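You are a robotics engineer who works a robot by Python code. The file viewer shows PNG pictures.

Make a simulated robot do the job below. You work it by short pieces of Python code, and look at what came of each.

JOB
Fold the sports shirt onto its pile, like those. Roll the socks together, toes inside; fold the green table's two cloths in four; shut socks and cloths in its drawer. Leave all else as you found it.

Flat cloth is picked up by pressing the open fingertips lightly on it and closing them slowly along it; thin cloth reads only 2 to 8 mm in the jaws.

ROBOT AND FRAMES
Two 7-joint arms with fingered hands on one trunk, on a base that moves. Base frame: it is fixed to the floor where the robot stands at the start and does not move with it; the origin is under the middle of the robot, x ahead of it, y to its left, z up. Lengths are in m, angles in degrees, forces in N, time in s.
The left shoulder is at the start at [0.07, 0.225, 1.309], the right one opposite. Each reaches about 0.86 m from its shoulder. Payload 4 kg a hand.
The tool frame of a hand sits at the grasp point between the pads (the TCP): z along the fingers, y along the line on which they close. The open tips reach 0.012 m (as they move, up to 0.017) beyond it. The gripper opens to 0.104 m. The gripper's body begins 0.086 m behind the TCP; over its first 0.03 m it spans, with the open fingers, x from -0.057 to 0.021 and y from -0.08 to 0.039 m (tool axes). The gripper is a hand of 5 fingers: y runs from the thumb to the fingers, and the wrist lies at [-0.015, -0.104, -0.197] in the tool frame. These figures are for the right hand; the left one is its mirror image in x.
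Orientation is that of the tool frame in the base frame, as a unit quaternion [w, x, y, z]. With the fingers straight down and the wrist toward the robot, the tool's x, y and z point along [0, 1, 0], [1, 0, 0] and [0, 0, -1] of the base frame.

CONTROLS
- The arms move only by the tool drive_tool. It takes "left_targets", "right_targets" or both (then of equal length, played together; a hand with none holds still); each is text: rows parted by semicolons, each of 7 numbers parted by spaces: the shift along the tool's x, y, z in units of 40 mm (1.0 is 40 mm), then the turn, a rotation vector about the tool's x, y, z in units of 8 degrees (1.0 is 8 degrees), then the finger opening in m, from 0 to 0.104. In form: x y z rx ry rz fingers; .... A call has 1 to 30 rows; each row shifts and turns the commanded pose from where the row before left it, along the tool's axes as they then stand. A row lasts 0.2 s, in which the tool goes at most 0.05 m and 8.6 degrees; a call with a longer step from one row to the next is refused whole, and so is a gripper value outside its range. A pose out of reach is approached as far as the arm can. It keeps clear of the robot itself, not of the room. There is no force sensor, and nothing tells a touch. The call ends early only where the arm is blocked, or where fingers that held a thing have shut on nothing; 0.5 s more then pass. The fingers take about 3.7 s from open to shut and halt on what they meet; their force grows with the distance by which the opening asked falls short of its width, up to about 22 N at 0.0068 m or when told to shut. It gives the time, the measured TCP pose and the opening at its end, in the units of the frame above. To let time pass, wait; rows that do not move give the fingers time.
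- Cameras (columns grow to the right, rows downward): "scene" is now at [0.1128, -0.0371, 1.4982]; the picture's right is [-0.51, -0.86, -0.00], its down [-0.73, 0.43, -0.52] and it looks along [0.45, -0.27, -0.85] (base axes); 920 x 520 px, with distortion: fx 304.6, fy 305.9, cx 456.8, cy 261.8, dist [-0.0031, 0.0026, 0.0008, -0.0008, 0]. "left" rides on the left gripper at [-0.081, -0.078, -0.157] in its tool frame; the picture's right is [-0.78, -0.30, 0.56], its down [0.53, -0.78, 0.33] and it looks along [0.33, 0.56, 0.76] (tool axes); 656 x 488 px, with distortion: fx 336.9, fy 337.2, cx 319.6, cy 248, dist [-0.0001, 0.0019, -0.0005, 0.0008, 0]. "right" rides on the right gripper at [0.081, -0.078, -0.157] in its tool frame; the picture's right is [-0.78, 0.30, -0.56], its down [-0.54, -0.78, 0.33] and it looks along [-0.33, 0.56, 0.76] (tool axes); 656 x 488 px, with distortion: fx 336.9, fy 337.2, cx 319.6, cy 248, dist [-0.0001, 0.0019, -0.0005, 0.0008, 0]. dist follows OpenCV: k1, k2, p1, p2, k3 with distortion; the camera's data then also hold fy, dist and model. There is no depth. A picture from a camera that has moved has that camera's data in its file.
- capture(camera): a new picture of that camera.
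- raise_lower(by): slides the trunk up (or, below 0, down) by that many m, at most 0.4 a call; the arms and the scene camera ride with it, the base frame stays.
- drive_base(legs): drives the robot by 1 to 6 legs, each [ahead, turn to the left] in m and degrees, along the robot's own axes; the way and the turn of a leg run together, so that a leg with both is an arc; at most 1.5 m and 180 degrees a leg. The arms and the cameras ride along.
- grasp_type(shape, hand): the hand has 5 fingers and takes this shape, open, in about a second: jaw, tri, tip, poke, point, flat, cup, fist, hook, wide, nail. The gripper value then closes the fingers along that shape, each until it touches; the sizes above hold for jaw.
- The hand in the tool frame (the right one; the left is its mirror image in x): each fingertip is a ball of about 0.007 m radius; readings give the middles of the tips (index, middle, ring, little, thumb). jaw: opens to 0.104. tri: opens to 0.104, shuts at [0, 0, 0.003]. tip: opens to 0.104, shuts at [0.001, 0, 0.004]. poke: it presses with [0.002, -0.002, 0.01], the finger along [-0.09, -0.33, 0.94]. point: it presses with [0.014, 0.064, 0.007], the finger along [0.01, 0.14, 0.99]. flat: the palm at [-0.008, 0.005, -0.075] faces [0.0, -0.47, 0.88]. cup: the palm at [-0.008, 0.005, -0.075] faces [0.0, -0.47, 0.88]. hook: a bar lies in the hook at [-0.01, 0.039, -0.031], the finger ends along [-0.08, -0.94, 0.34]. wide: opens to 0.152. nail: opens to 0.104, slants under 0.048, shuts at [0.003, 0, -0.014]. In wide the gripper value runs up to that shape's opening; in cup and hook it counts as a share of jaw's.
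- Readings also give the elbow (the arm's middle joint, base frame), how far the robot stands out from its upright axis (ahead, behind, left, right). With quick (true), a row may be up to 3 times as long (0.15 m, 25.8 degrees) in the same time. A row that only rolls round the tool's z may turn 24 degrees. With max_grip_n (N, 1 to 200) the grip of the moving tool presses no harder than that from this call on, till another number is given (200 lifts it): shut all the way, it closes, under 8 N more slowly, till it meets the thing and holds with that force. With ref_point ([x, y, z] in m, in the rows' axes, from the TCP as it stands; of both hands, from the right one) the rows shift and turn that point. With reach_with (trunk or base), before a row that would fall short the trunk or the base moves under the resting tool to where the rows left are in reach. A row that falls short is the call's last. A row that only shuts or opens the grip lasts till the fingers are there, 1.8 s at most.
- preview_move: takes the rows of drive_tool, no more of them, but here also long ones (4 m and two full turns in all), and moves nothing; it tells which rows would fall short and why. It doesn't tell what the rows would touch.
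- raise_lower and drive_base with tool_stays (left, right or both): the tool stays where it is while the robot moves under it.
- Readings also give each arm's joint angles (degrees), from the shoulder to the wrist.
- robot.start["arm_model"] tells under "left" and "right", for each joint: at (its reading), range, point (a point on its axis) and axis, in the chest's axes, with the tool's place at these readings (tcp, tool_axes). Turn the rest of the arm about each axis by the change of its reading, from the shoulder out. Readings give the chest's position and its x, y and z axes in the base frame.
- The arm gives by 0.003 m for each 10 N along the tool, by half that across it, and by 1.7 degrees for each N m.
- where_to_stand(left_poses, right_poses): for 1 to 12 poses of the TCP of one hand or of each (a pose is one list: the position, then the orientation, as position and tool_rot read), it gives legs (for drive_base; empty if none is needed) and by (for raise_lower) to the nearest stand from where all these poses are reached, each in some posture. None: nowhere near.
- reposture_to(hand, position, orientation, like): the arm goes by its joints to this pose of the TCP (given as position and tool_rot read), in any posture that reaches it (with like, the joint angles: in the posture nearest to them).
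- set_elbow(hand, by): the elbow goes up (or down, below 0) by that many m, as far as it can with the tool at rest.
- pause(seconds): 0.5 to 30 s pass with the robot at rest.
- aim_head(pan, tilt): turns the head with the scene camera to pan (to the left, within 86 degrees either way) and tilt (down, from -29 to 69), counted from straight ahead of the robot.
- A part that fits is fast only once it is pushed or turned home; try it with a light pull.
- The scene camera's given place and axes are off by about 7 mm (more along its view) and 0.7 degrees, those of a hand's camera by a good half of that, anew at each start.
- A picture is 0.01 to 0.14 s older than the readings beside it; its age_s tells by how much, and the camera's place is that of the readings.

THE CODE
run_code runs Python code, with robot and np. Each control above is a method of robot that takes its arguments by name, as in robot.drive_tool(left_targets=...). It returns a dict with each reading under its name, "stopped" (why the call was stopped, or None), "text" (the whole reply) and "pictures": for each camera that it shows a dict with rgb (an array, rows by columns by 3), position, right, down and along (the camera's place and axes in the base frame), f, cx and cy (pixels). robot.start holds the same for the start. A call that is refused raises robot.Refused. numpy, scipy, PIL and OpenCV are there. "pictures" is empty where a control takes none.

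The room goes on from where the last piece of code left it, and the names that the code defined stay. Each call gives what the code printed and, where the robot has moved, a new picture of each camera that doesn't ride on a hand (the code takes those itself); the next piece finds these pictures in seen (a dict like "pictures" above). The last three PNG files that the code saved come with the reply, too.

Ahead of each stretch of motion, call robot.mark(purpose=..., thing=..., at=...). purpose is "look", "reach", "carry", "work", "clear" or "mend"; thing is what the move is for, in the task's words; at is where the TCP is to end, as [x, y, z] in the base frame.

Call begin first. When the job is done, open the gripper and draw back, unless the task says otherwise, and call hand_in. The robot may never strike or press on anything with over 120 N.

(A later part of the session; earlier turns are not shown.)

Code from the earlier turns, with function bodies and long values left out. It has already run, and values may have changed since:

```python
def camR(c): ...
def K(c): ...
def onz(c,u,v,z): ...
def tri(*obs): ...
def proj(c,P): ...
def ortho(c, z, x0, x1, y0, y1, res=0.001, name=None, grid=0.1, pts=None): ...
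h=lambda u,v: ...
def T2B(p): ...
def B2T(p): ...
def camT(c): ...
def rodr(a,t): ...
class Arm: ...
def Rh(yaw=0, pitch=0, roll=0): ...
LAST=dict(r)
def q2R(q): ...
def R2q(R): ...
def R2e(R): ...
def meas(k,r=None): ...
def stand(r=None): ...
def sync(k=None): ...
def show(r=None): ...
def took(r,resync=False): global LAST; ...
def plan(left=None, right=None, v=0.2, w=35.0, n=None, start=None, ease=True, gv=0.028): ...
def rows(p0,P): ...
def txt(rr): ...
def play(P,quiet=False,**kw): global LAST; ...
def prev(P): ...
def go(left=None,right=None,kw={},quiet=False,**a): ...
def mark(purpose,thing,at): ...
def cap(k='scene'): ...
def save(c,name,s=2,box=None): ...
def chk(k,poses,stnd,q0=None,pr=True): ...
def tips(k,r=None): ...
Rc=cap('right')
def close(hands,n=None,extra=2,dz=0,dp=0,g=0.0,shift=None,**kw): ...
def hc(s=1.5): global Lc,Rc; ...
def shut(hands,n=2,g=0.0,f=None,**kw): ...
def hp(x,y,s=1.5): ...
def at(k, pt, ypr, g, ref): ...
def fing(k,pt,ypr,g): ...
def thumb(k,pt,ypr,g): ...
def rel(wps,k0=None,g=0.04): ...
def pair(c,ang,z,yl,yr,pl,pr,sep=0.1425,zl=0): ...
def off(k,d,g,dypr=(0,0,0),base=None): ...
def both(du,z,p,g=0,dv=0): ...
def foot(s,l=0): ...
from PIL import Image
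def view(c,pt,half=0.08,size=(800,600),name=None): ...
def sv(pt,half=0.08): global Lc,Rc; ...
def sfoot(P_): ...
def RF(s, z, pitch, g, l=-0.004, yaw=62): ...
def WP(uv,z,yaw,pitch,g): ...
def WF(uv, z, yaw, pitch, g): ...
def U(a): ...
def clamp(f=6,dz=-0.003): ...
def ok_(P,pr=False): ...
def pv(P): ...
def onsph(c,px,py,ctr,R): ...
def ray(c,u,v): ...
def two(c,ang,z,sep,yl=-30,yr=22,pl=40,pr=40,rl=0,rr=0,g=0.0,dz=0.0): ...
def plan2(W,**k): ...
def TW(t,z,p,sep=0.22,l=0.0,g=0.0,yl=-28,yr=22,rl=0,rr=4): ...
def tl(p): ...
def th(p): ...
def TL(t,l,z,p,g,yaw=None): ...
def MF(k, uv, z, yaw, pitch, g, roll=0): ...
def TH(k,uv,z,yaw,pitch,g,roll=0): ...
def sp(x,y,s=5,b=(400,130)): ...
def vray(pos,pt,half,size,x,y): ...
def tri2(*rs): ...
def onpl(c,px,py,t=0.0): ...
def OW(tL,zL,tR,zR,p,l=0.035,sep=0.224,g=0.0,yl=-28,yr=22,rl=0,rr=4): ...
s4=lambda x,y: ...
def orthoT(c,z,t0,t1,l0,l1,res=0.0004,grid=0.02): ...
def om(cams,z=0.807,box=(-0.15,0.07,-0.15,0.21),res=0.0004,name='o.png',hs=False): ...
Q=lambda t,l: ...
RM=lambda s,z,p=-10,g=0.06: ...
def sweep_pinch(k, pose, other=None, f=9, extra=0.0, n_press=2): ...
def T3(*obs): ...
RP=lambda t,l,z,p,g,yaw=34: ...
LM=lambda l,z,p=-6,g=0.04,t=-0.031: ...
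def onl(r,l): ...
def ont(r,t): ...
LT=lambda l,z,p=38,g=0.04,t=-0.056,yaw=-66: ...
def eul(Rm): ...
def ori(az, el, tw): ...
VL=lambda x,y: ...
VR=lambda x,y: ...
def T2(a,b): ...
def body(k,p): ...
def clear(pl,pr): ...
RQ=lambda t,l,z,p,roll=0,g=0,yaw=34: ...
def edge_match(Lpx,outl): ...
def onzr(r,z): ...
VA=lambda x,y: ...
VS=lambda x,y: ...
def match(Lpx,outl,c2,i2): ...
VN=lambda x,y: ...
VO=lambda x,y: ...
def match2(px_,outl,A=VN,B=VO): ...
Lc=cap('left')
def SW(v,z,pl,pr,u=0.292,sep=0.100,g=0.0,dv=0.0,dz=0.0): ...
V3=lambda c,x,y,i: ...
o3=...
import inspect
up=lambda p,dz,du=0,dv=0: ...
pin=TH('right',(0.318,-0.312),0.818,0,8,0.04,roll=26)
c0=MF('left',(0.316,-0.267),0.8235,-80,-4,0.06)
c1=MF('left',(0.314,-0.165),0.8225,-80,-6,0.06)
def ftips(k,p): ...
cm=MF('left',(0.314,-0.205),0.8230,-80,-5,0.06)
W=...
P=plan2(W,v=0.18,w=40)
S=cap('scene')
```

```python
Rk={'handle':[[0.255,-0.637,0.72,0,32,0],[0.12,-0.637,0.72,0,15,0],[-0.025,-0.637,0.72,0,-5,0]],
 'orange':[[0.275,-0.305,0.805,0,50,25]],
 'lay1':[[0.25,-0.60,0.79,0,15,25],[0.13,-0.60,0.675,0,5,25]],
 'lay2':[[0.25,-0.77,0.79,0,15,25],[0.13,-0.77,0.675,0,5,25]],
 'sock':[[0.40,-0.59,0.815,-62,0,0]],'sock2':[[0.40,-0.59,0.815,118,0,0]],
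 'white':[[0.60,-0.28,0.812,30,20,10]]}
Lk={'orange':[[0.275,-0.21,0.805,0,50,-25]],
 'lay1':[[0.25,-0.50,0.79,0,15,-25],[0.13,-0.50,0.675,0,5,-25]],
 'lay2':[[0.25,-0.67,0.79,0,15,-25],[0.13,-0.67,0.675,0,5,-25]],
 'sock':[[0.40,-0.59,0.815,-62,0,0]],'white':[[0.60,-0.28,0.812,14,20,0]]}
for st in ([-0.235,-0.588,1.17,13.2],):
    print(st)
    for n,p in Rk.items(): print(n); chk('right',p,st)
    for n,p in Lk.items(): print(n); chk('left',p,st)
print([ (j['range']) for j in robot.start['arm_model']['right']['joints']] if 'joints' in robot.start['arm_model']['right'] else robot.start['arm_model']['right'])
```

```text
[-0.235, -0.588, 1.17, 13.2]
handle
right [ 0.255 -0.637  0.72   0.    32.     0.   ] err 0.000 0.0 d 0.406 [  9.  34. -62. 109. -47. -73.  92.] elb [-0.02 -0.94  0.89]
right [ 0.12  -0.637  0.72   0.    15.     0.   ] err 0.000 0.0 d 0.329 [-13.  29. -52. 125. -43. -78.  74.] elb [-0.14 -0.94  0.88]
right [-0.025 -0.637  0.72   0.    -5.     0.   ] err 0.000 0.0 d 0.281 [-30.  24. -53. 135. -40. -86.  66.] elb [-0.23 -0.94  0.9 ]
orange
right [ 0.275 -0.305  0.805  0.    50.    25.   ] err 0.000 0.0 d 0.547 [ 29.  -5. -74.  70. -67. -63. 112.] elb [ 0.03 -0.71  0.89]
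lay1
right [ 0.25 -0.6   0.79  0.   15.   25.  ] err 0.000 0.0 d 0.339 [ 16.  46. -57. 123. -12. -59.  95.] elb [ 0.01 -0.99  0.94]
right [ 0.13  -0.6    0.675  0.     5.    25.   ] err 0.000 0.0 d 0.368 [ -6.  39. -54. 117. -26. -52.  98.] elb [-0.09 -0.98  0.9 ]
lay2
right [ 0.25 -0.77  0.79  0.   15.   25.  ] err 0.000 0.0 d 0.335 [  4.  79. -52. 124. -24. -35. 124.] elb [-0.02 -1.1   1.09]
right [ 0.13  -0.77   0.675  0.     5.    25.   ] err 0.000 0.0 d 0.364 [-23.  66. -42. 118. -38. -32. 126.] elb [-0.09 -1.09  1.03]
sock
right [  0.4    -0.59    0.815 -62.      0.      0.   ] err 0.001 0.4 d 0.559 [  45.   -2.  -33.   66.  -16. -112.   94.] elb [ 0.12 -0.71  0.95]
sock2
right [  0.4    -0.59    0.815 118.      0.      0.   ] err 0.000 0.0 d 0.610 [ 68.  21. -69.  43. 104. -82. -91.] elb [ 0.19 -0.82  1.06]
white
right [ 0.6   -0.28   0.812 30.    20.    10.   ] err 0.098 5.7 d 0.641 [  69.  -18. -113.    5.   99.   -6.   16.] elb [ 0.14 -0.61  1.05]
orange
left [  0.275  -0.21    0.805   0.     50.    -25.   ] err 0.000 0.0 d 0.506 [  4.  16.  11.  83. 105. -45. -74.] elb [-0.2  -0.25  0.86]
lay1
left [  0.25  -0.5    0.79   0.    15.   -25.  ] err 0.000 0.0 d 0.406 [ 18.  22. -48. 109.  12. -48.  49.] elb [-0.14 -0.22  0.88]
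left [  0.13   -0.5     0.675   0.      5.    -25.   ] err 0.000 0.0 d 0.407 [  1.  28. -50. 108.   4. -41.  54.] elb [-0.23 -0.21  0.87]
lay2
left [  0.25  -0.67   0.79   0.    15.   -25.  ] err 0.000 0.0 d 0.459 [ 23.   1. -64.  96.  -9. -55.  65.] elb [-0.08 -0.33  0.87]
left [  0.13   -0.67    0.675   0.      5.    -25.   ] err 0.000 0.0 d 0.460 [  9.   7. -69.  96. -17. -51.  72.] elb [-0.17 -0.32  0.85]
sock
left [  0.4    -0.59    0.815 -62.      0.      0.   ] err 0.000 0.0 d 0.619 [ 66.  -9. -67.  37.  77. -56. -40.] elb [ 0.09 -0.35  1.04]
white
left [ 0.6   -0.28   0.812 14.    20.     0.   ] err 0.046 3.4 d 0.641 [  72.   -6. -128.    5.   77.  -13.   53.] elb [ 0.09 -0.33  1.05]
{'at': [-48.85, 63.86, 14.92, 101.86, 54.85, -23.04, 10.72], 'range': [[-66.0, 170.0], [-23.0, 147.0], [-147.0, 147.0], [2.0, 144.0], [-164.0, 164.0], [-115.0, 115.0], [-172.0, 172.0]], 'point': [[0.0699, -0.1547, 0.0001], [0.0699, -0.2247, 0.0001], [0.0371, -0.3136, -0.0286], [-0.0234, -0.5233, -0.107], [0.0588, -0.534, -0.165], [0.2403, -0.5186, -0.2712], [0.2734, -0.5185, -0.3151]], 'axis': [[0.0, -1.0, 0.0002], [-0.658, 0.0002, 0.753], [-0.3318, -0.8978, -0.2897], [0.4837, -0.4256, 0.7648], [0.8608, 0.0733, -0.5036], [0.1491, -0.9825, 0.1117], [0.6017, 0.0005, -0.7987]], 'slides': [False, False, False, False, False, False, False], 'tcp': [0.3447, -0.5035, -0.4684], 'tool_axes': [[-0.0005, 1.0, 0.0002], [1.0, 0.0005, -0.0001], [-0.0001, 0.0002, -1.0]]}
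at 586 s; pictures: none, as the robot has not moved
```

```python
mark('reach','drawer',(0.087,-0.44,0.815))
r=robot.drive_base(legs=[[-0.22,0]]); took(r,True)
r=robot.raise_lower(by=-0.12); took(r,True)
S=cap('scene'); hc(); save(S,'s.png',3,box=(280,150,720,450))
```

```text
t 587.8 stopped None stand [-0.2358 -0.5883  1.3096 13.1769] out [0.53, 0.27, 0.61, 0.34]
  left [  0.1451  -0.1811   0.9405 -30.0685   5.3165  -0.0603   0.0592] err [0. 0. 0.] q [24.0, 75.0, -48.2, 108.7, 84.3, -32.5, -22.3] elb [-0.238 -0.034  1.224]
  right [ 0.0865 -0.4395  0.9354 14.9263  8.1622  7.9751  0.0588] err [0. 0. 0.] q [28.0, 11.7, -82.8, 120.7, -14.7, -98.9, 81.9] elb [ 0.048 -0.801  1.022]
t 589.8 stopped None stand [-0.2344 -0.588   1.1899 13.1641] out [0.53, 0.27, 0.61, 0.34]
  left [  0.1463  -0.1805   0.8206 -30.1594   5.3198  -0.0561   0.0592] err [0. 0. 0.] q [23.9, 75.0, -48.1, 108.7, 84.4, -32.5, -22.5] elb [-0.238 -0.034  1.104]
  right [ 0.0879 -0.4387  0.8161 14.912   8.2039  8.1325  0.0588] err [0. 0. 0.] q [28.1, 11.6, -82.7, 120.7, -14.7, -98.9, 81.8] elb [ 0.048 -0.801  0.902]
at 590 s; pictures: scene, h.png, s.png
```

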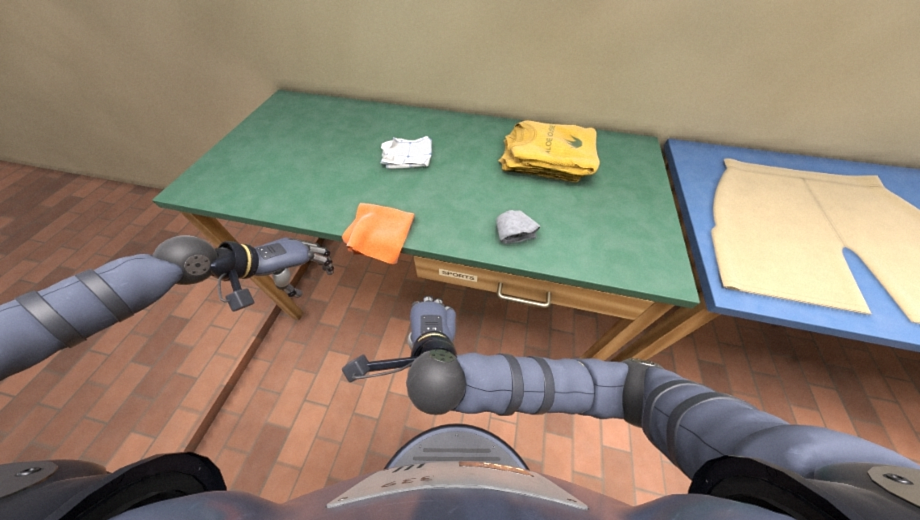

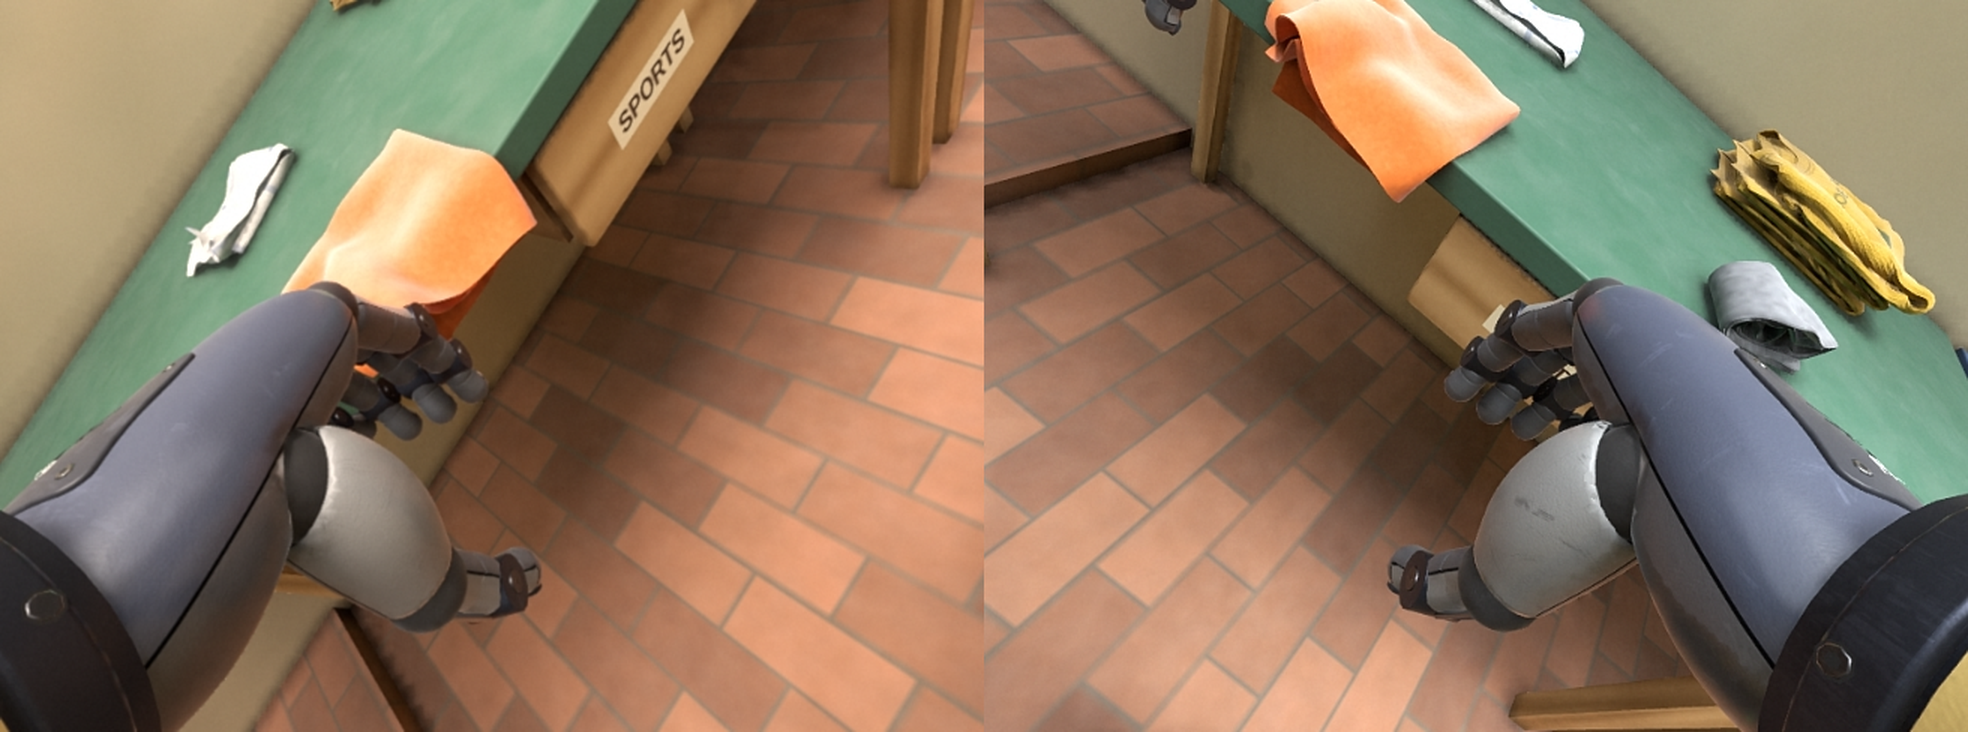

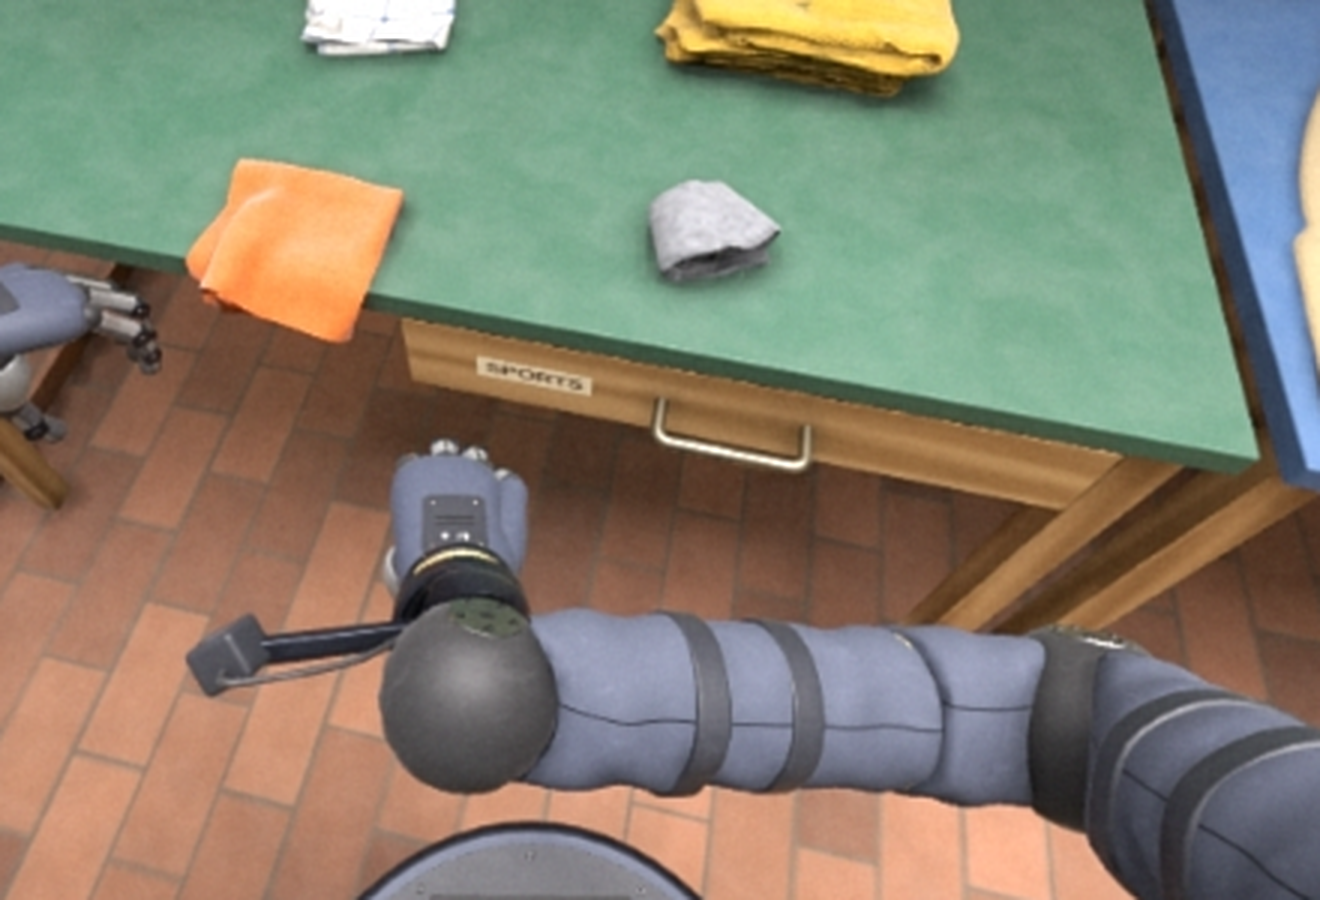

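```python
Lb,Rb,Sb=Lc,Rc,S
sp_=lambda x,y:(Sb,280+(x+.5)/3-.5,150+(y+.5)/3-.5)
def onu(c,x,y,u):
    o,d=ray(c,x,y); return (o+d*(u-o[0])/d[0]).round(4)
for n,(x,y) in dict(postL=(662,400),postR=(807,427),botL=(412,380),botR=(1061,508),topL=(402,320),topR=(1118,454)).items():
    print(n,onu(*sp_(x,y),0.300),onu(*sp_(x,y),0.31))
for n,(x,y) in dict(barL=(660,436),barR=(803,466)).items():
    print(n,onz(*sp_(x,y),0.72).round(4),onz(*sp_(x,y),0.71).round(4))
print('drawer bottom-left',tri(hp(592,246),hp(1410,300),sp_(412,380)))
print('drawer top-left',tri(hp(535,165),hp(1460,216),sp_(402,320)))
Image.fromarray(np.hstack([view(Lb,(0.27,-0.26,0.80),0.10,(900,700)),view(Rb,(0.27,-0.25,0.80),0.10,(900,700))])).save('v.png')
```

```text
postL [ 0.3    -0.5747  0.7253] [ 0.31   -0.5751  0.7092]
postR [ 0.3    -0.6943  0.7283] [ 0.31   -0.6976  0.7123]
botL [ 0.3    -0.3496  0.6748] [ 0.31   -0.3446  0.6575]
botR [ 0.3    -0.914   0.6822] [ 0.31   -0.9226  0.6651]
topL [ 0.3    -0.3514  0.7684] [ 0.31   -0.3463  0.7534]
topR [ 0.3    -0.9119  0.7765] [ 0.31   -0.9205  0.7618]
barL [ 0.2688 -0.5784  0.72  ] [ 0.2745 -0.5787  0.71  ]
barR [ 0.2682 -0.695   0.72  ] [ 0.2739 -0.6971  0.71  ]
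drawer bottom-left (array([ 0.3022, -0.3503,  0.6652]), [0.0011, 0.0033, 0.0041])
drawer top-left (array([ 0.3015, -0.3499,  0.7614]), [0.0023, 0.0016, 0.0027])
at 590 s; pictures: v.png
```

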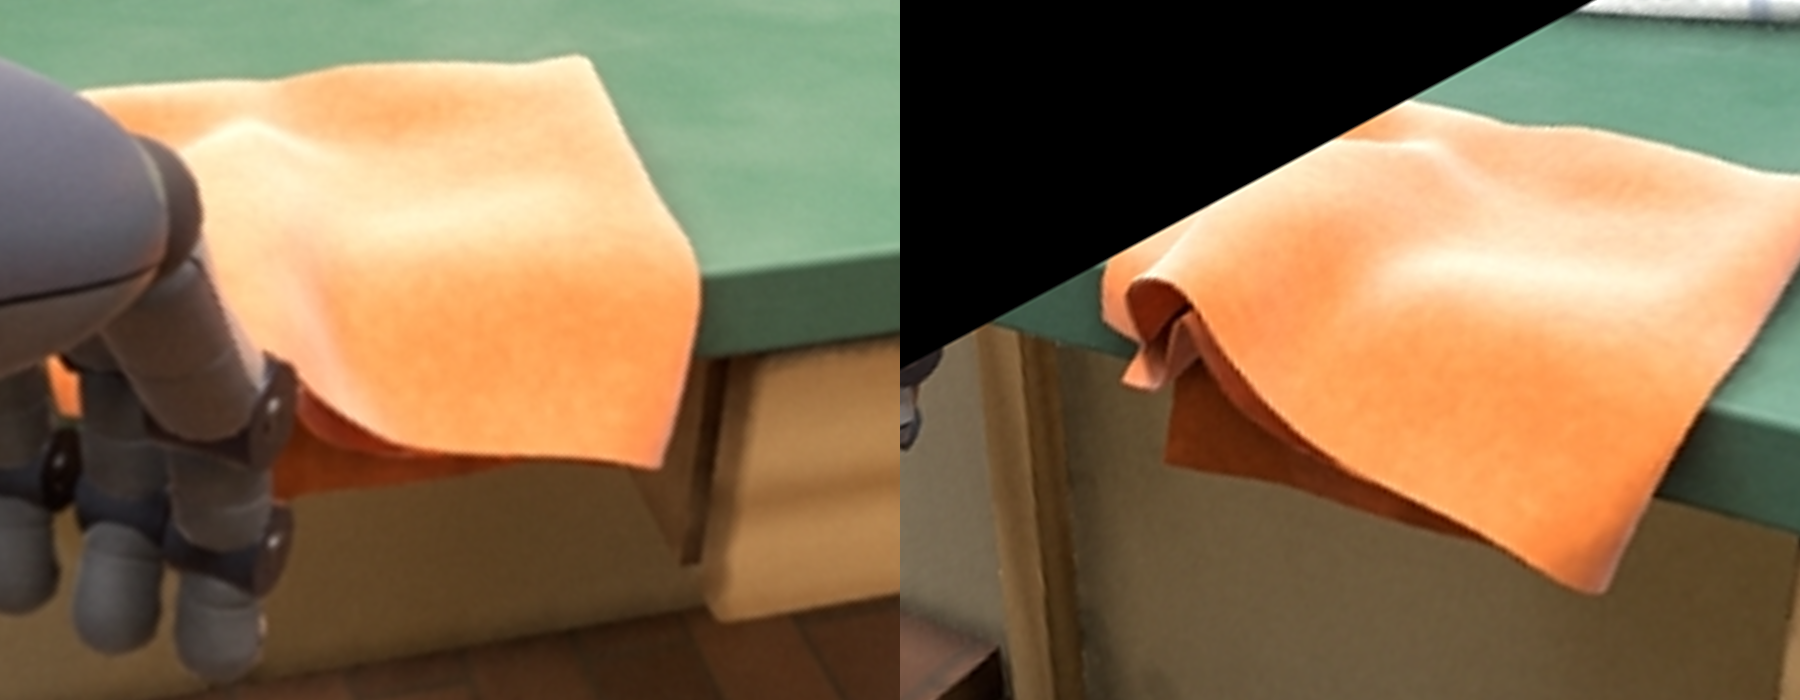

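```python
W=[[0.13,-0.55,0.80,5,24,3,0.045],[0.205,-0.622,0.775,0,35,0,0.034]]
P=plan(right=W,v=0.2,w=40); assert pv(P)
mark('reach','drawer',(0.26,-0.622,0.72))
play(P); hc(); S=cap('scene'); save(S,'s.png',4,box=(400,220,680,400))
```

```text
t 592.0 stopped None stand [-0.2341 -0.5879  1.1899 13.1641] out [0.53, 0.27, 0.61, 0.47]
  left [  0.1463  -0.1805   0.8198 -30.0677   5.156   -0.0807   0.0592] err [ 0.      0.     -0.0008] q [23.9, 75.0, -48.1, 108.6, 84.4, -32.5, -22.5] elb [-0.238 -0.034  1.104]
  right [ 0.2051 -0.6228  0.7742  0.389  35.2251 -0.1303  0.0347] err [ 0.0001 -0.0008 -0.0008] q [26.1, 36.6, -90.2, 116.8, -44.6, -95.5, 101.1] elb [ 0.045 -0.94   0.941]
at 592 s; pictures: scene, h.png, s.png
```

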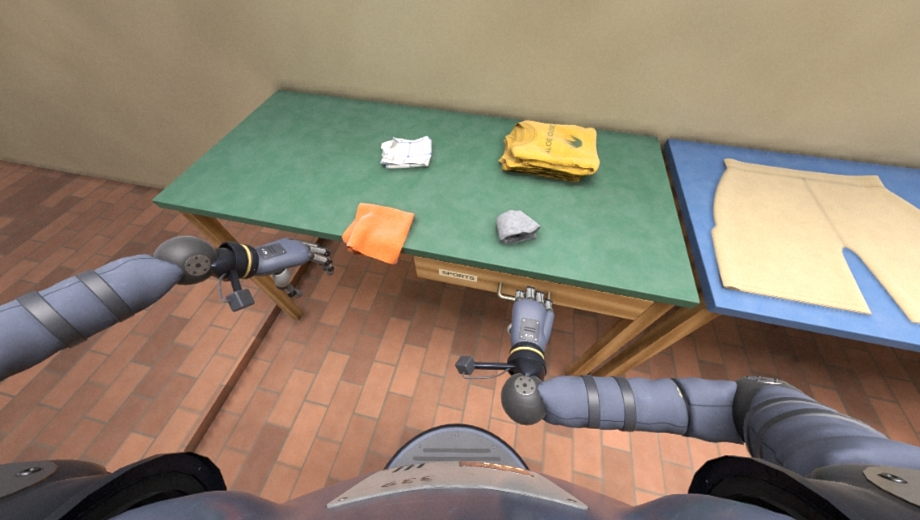

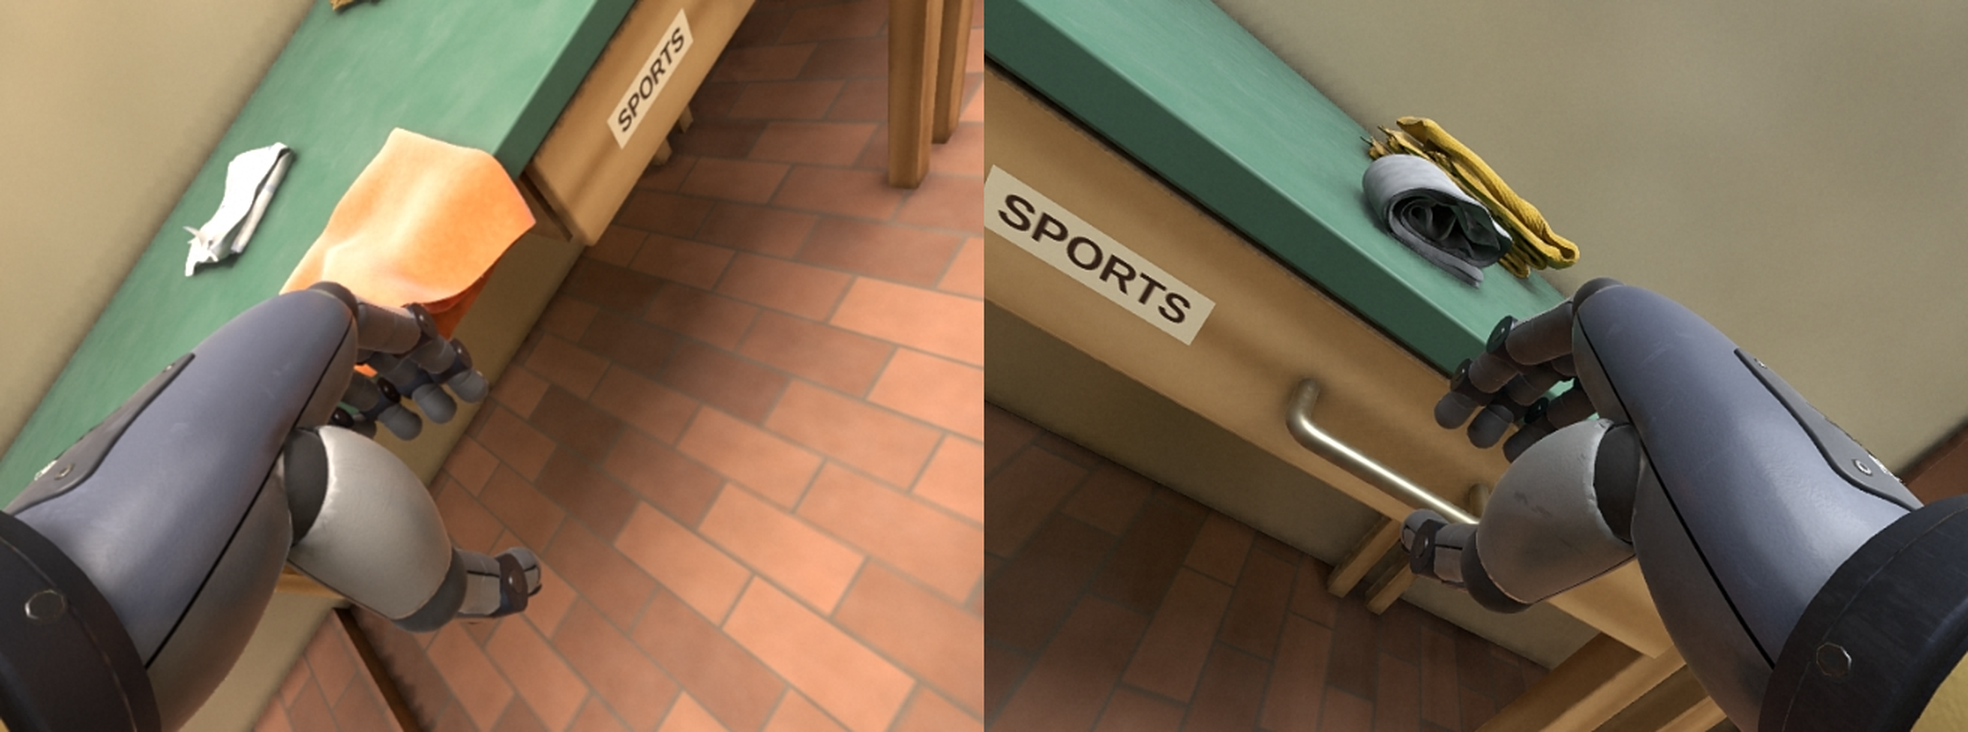

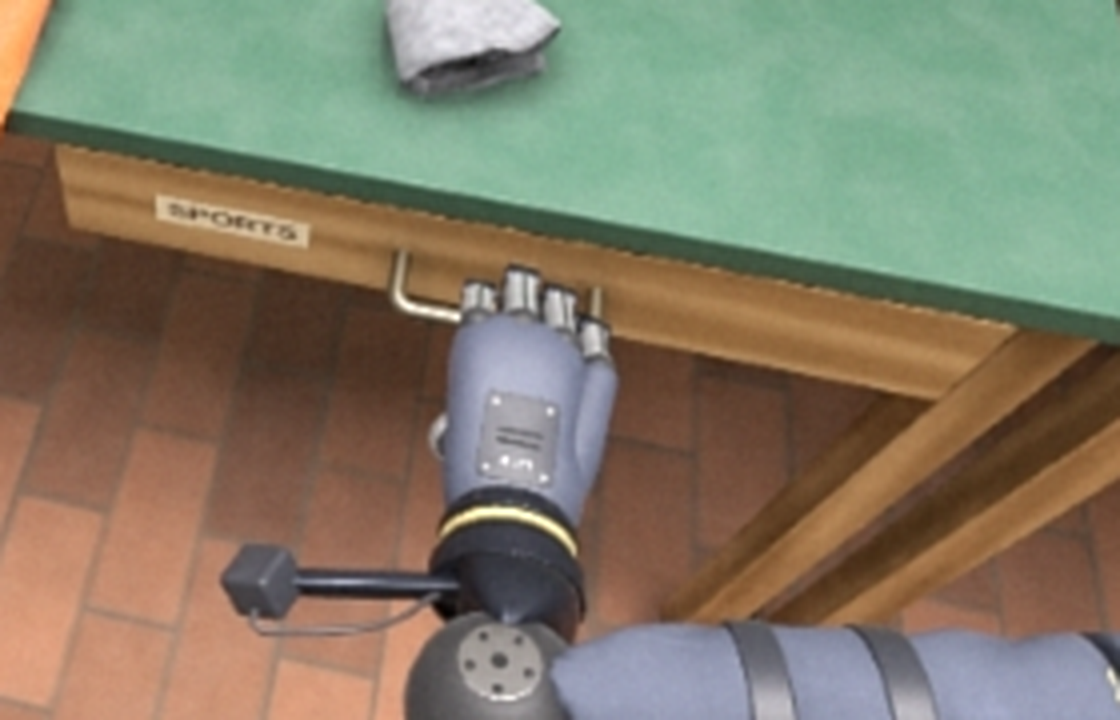

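```python
print('label TR',tri(hp(683,9),hp(1216,299)),'label BR',tri(hp(692,48),hp(1192,345)),'label TL',tri(hp(608,125),hp(993,165)))
for u_ in (0.298,0.302): print(u_,onu(*hp(1308,384),u_),onu(*hp(1478,491),u_))
for z_ in (0.712,0.716,0.72): print(z_,[onz(*hp(x,y),z_).round(4) for x,y in ((1294,426),(1340,455),(1440,508))])
print('corner',tri(hp(1294,426),sp_(660,436)),'post',tri(hp(1308,384),sp_(662,400)))
print('table edge low',onu(*hp(1200,200),0.293),onu(*hp(1300,268),0.293),'top',onz(*hp(1200,140),0.801))
Rh1=Rc
Image.fromarray(view(Rc,(0.28,-0.62,0.73),0.11,(1100,800))).save('v.png')
```

```text
label TR (array([ 0.2938, -0.5112,  0.7326]), [0.0009, 0.0009]) label BR (array([ 0.298 , -0.5123,  0.7001]), [0.0018, 0.0018]) label TL (array([ 0.2944, -0.4122,  0.7303]), [0.0007, 0.0007])
0.298 [ 0.298  -0.5711  0.7176] [ 0.298  -0.693   0.7153]
0.302 [ 0.302  -0.5716  0.7154] [ 0.302  -0.6955  0.713 ]
0.712 [array([ 0.2658, -0.5741,  0.712 ]), array([ 0.2636, -0.6007,  0.712 ]), array([ 0.2667, -0.6643,  0.712 ])]
0.716 [array([ 0.2599, -0.5732,  0.716 ]), array([ 0.2578, -0.5991,  0.716 ]), array([ 0.2607, -0.661 ,  0.716 ])]
0.72 [array([ 0.2539, -0.5723,  0.72  ]), array([ 0.2519, -0.5975,  0.72  ]), array([ 0.2548, -0.6576,  0.72  ])]
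corner (array([ 0.279 , -0.5775,  0.7027]), [0.0015, 0.0015]) post (array([ 0.3091, -0.5737,  0.7112]), [0.0014, 0.0014])
table edge low [ 0.293  -0.4851  0.7711] [ 0.293  -0.535   0.7715] top [ 0.2635 -0.4824  0.801 ]
at 592 s; pictures: v.png
```

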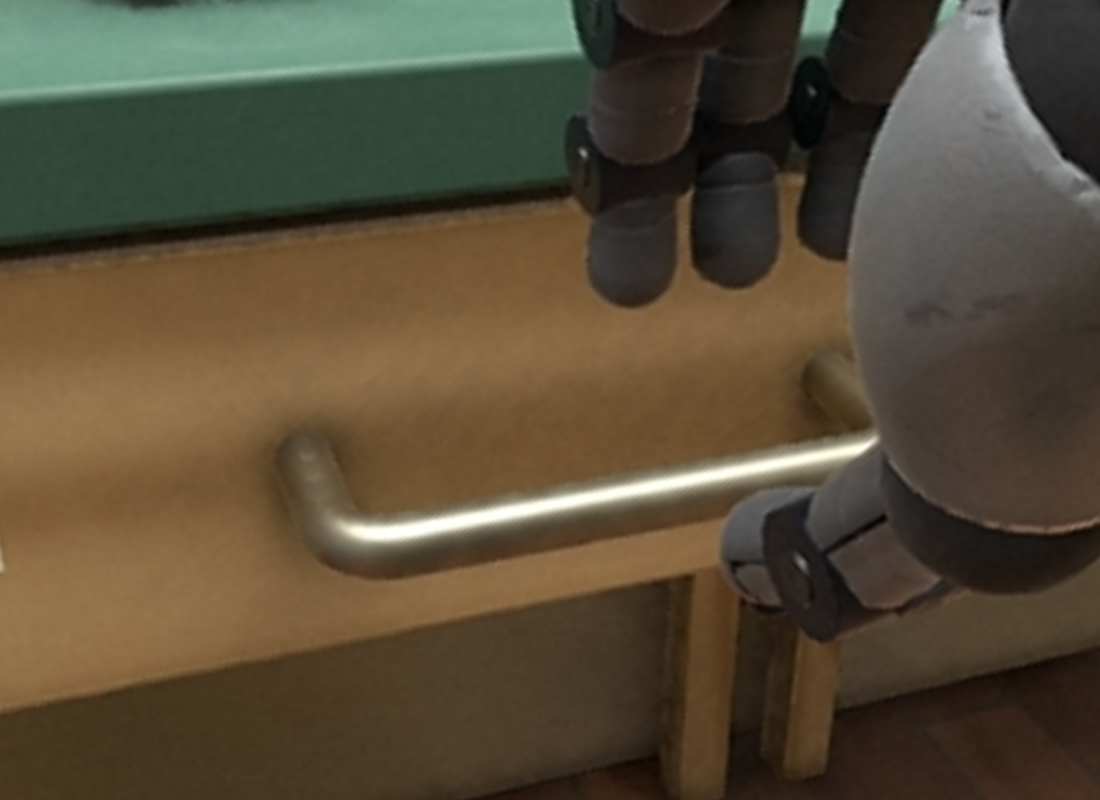

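```python
G=[0.2593,-0.617,0.7137,0,35,0,0.028]
P=plan(right=[[0.242,-0.617,0.7385,0,35,0,0.030],G],v=0.08); assert pv(P)
play(P,quiet=True)
shut(['right'],n=1,f=16)
sv((0.27,-0.62,0.72),0.09)
Image.fromarray(view(Rc,(0.27,-0.62,0.725),0.09,(1000,750))).save('v.png')
```

```text
t 596.4 stopped None stand [-0.2334 -0.5879  1.1893 13.1691] out [0.53, 0.27, 0.61, 0.45]
  left [  0.1468  -0.1805   0.8196 -30.0677   5.156   -0.0807   0.0592] err [ 0.0005 -0.     -0.001 ] q [23.9, 75.0, -48.1, 108.7, 84.4, -32.5, -22.5] elb [-0.238 -0.034  1.104]
  right [ 0.2602 -0.6181  0.7114  0.6372 34.9788 -0.6894  0.0063] err [ 0.0009 -0.0011 -0.0023] q [27.8, 33.0, -88.7, 99.6, -42.4, -84.4, 108.6] elb [ 0.054 -0.919  0.935]
right tips [[0.0061, 0.0095, 0.0033], [-0.0109, 0.01, 0.0034], [-0.0276, 0.0146, -0.001], [-0.043, 0.0142, -0.0118], [0.0011, -0.003, 0.0013]]
at 596 s; pictures: scene, v.png
```

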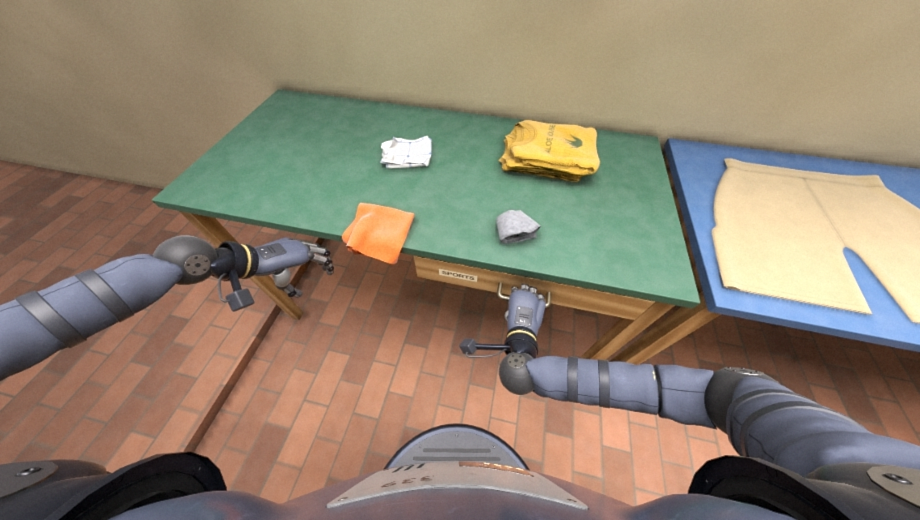

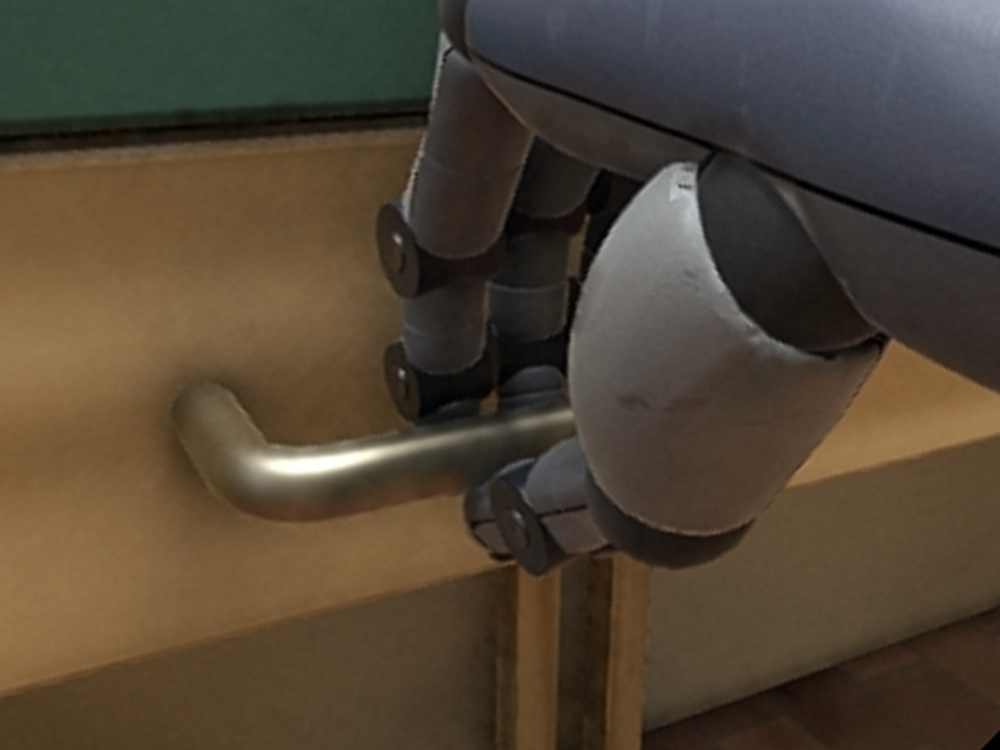

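```python
def HB(u,pitch,g=0.0,v=-0.618,z=0.7195):
    q=np.array([u,v,z])-Rh(0,pitch,0)@np.array([0,0.002,-0.009]); return [q[0],q[1],q[2],0,pitch,0,g]
print(np.round(HB(0.2566,35),4))
full=[HB(0.225,34),HB(0.12,18),HB(0.02,0),HB(-0.02,-4)]
print(pv(plan(right=full,v=0.1)))
mark('work','drawer',HB(0.0,0))
go(right=[HB(0.225,34)],v=0.04)
print(LAST['right_fingertips'])
Rc=cap('right'); Image.fromarray(view(Rc,(0.24,-0.62,0.73),0.11,(1000,750))).save('v.png')
```

```text
[ 0.2601 -0.618   0.711   0.     35.      0.      0.    ]
True
t 598.1 stopped None stand [-0.2338 -0.5877  1.1893 13.1691] out [0.53, 0.27, 0.61, 0.45]
  left [  0.1465  -0.1803   0.8195 -30.0677   5.156   -0.0807   0.0592] err [ 0.0002  0.0001 -0.0011] q [23.9, 75.0, -48.1, 108.7, 84.4, -32.5, -22.5] elb [-0.238 -0.034  1.104]
  right [ 0.2289 -0.6184  0.7106  0.3876 34.3261 -0.5156  0.005 ] err [ 0.0005 -0.0004 -0.0003] q [25.9, 33.0, -90.5, 102.6, -43.8, -88.1, 108.5] elb [ 0.044 -0.922  0.931]
[[0.0061, 0.0095, 0.0033], [-0.0098, 0.0088, 0.0028], [-0.0278, 0.0129, 0.0004], [-0.0419, 0.0131, -0.0115], [0.0011, -0.003, 0.0013]]
at 598 s; pictures: scene, v.png
```

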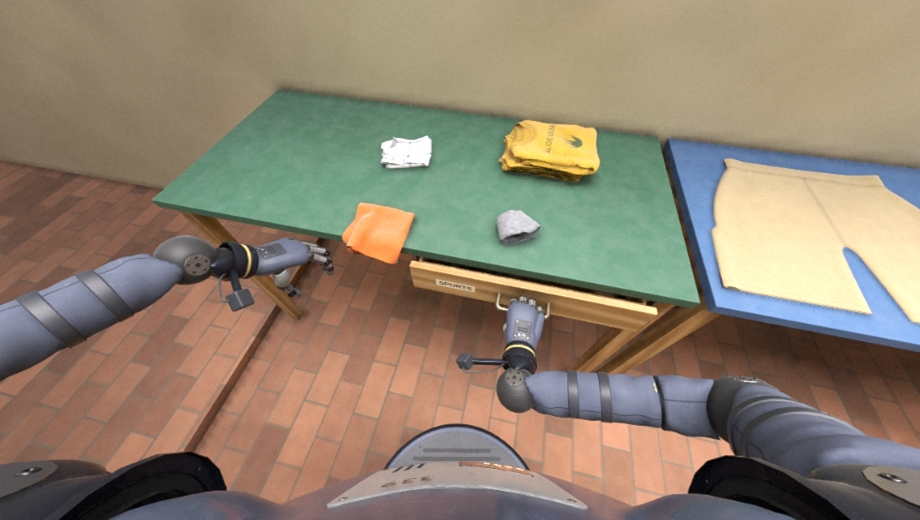

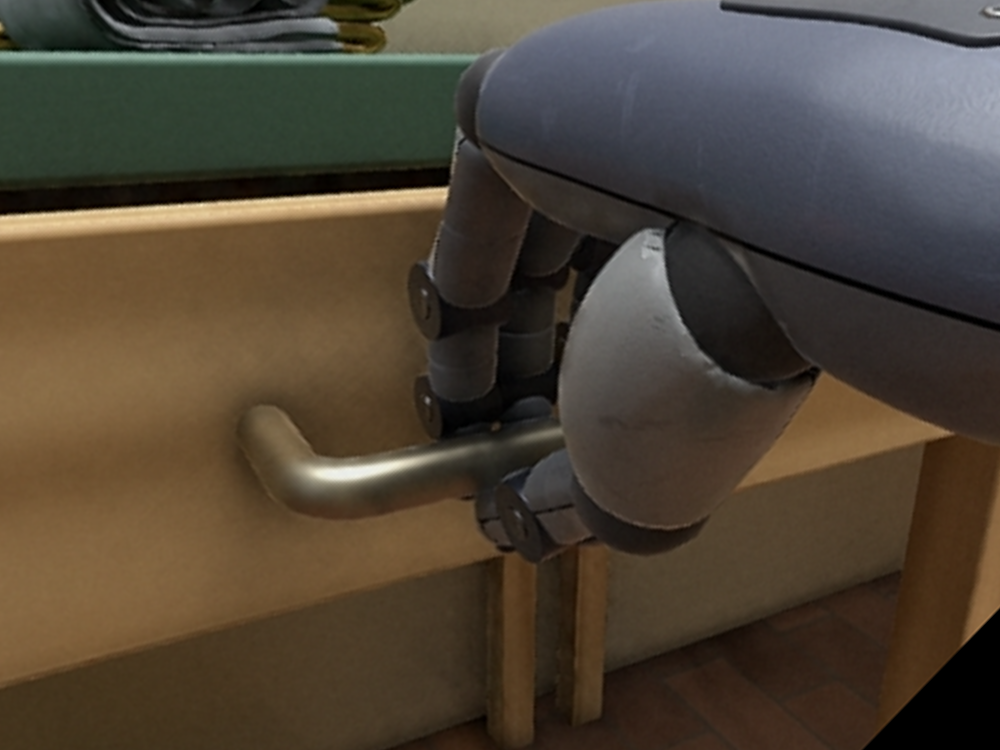

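```python
print(pv(plan(right=[HB(0.14,24),HB(0.055,17),HB(-0.02,15)],v=0.1)))
go(right=[HB(0.14,24),HB(0.055,17)],v=0.10)
print(LAST['right_fingertips'])
hc(); S=cap('scene'); save(S,'s.png',3,box=(300,200,740,480))
```

```text
True
t 600.7 stopped None stand [-0.2337 -0.5881  1.1894 13.1641] out [0.53, 0.27, 0.61, 0.45]
  left [  0.1466  -0.1807   0.8197 -30.0677   5.156   -0.0807   0.0592] err [ 0.0004 -0.0002 -0.0009] q [23.9, 75.0, -48.1, 108.7, 84.4, -32.5, -22.5] elb [-0.238 -0.034  1.104]
  right [ 0.0556 -0.6194  0.7093  0.3616 17.3214 -0.6267  0.0049] err [-0.0001 -0.0014 -0.001 ] q [13.4, 31.7, -95.5, 119.1, -41.8, -101.9, 102.7] elb [-0.015 -0.929  0.906]
[[0.005, 0.0093, 0.0023], [-0.0094, 0.0077, 0.0033], [-0.0284, 0.0118, 0.0004], [-0.0426, 0.0152, -0.0125], [-0.0003, -0.0014, 0.0015]]
at 601 s; pictures: scene, h.png, s.png
```

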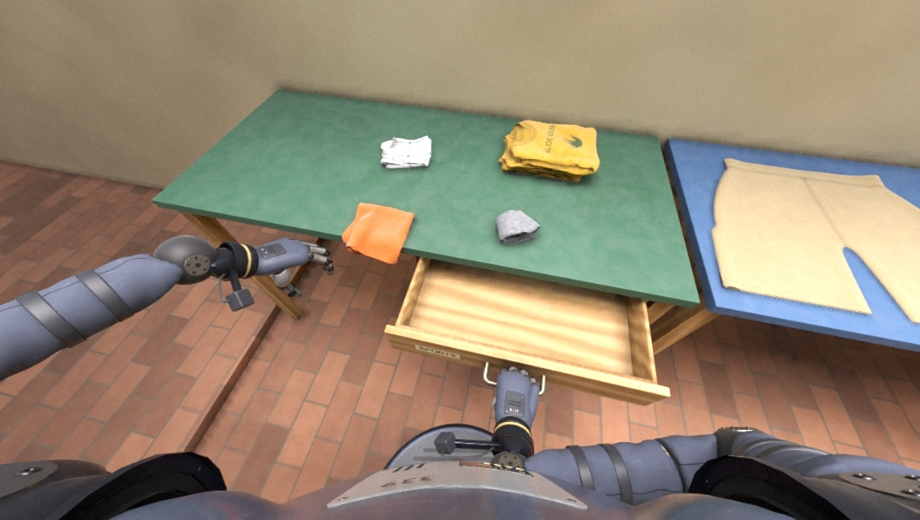

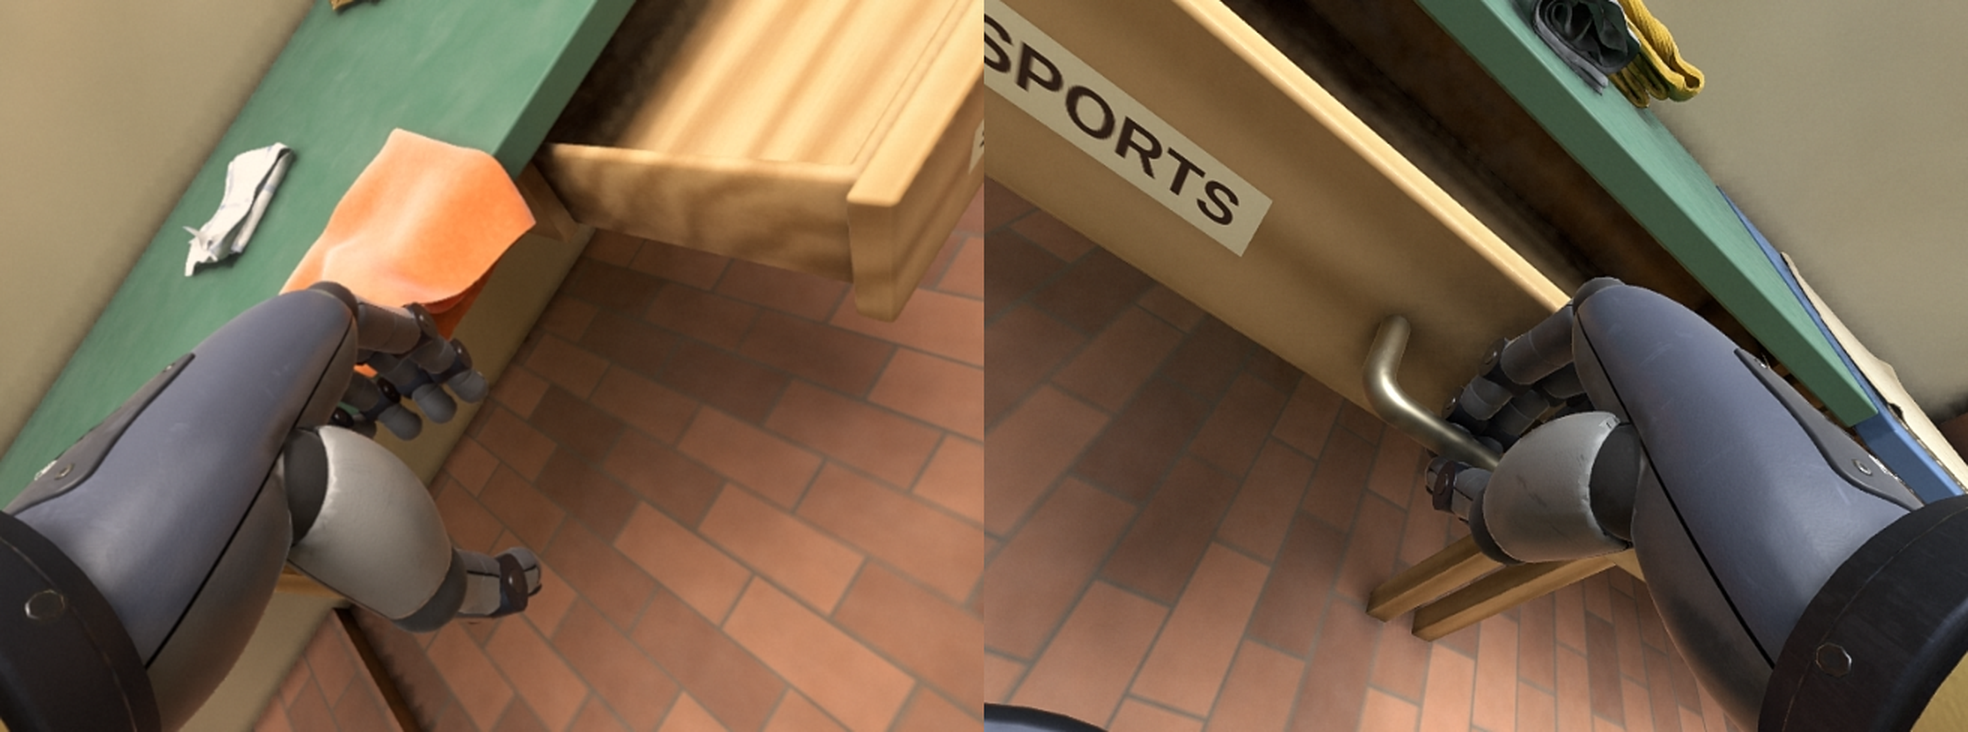

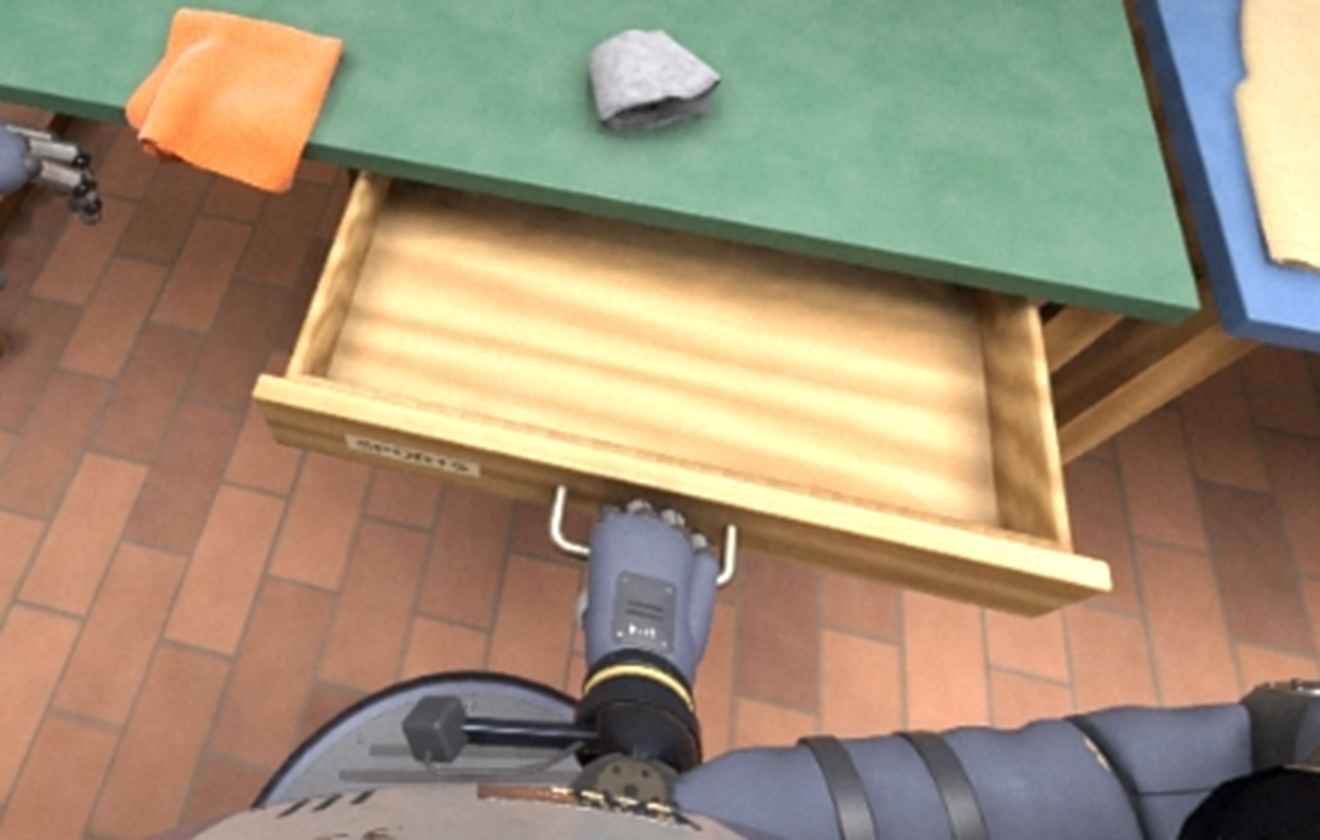

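```python
go(right=[HB(-0.012,15)],v=0.05)
print(LAST['right_fingertips'])
hc(); S=cap('scene'); save(S,'s.png',3,box=(300,200,740,480))
```

```text
t 603.0 stopped None stand [-0.2338 -0.5882  1.1893 13.1641] out [0.53, 0.27, 0.61, 0.43]
  left [  0.1467  -0.1808   0.8197 -30.0677   5.156   -0.0807   0.0592] err [ 0.0004 -0.0003 -0.0009] q [23.9, 75.0, -48.1, 108.7, 84.3, -32.5, -22.4] elb [-0.238 -0.034  1.104]
  right [-0.0118 -0.6199  0.7094  0.5116 14.7396 -0.2814  0.0035] err [-0.0002 -0.0019 -0.0009] q [-1.3, 29.8, -90.9, 119.9, -52.8, -100.8, 98.2] elb [-0.088 -0.936  0.893]
[[0.005, 0.0093, 0.0023], [-0.0105, 0.0073, 0.0032], [-0.0286, 0.0117, -0.0007], [-0.0426, 0.0152, -0.0125], [-0.0003, -0.0014, 0.0015]]
at 603 s; pictures: scene, h.png, s.png
```

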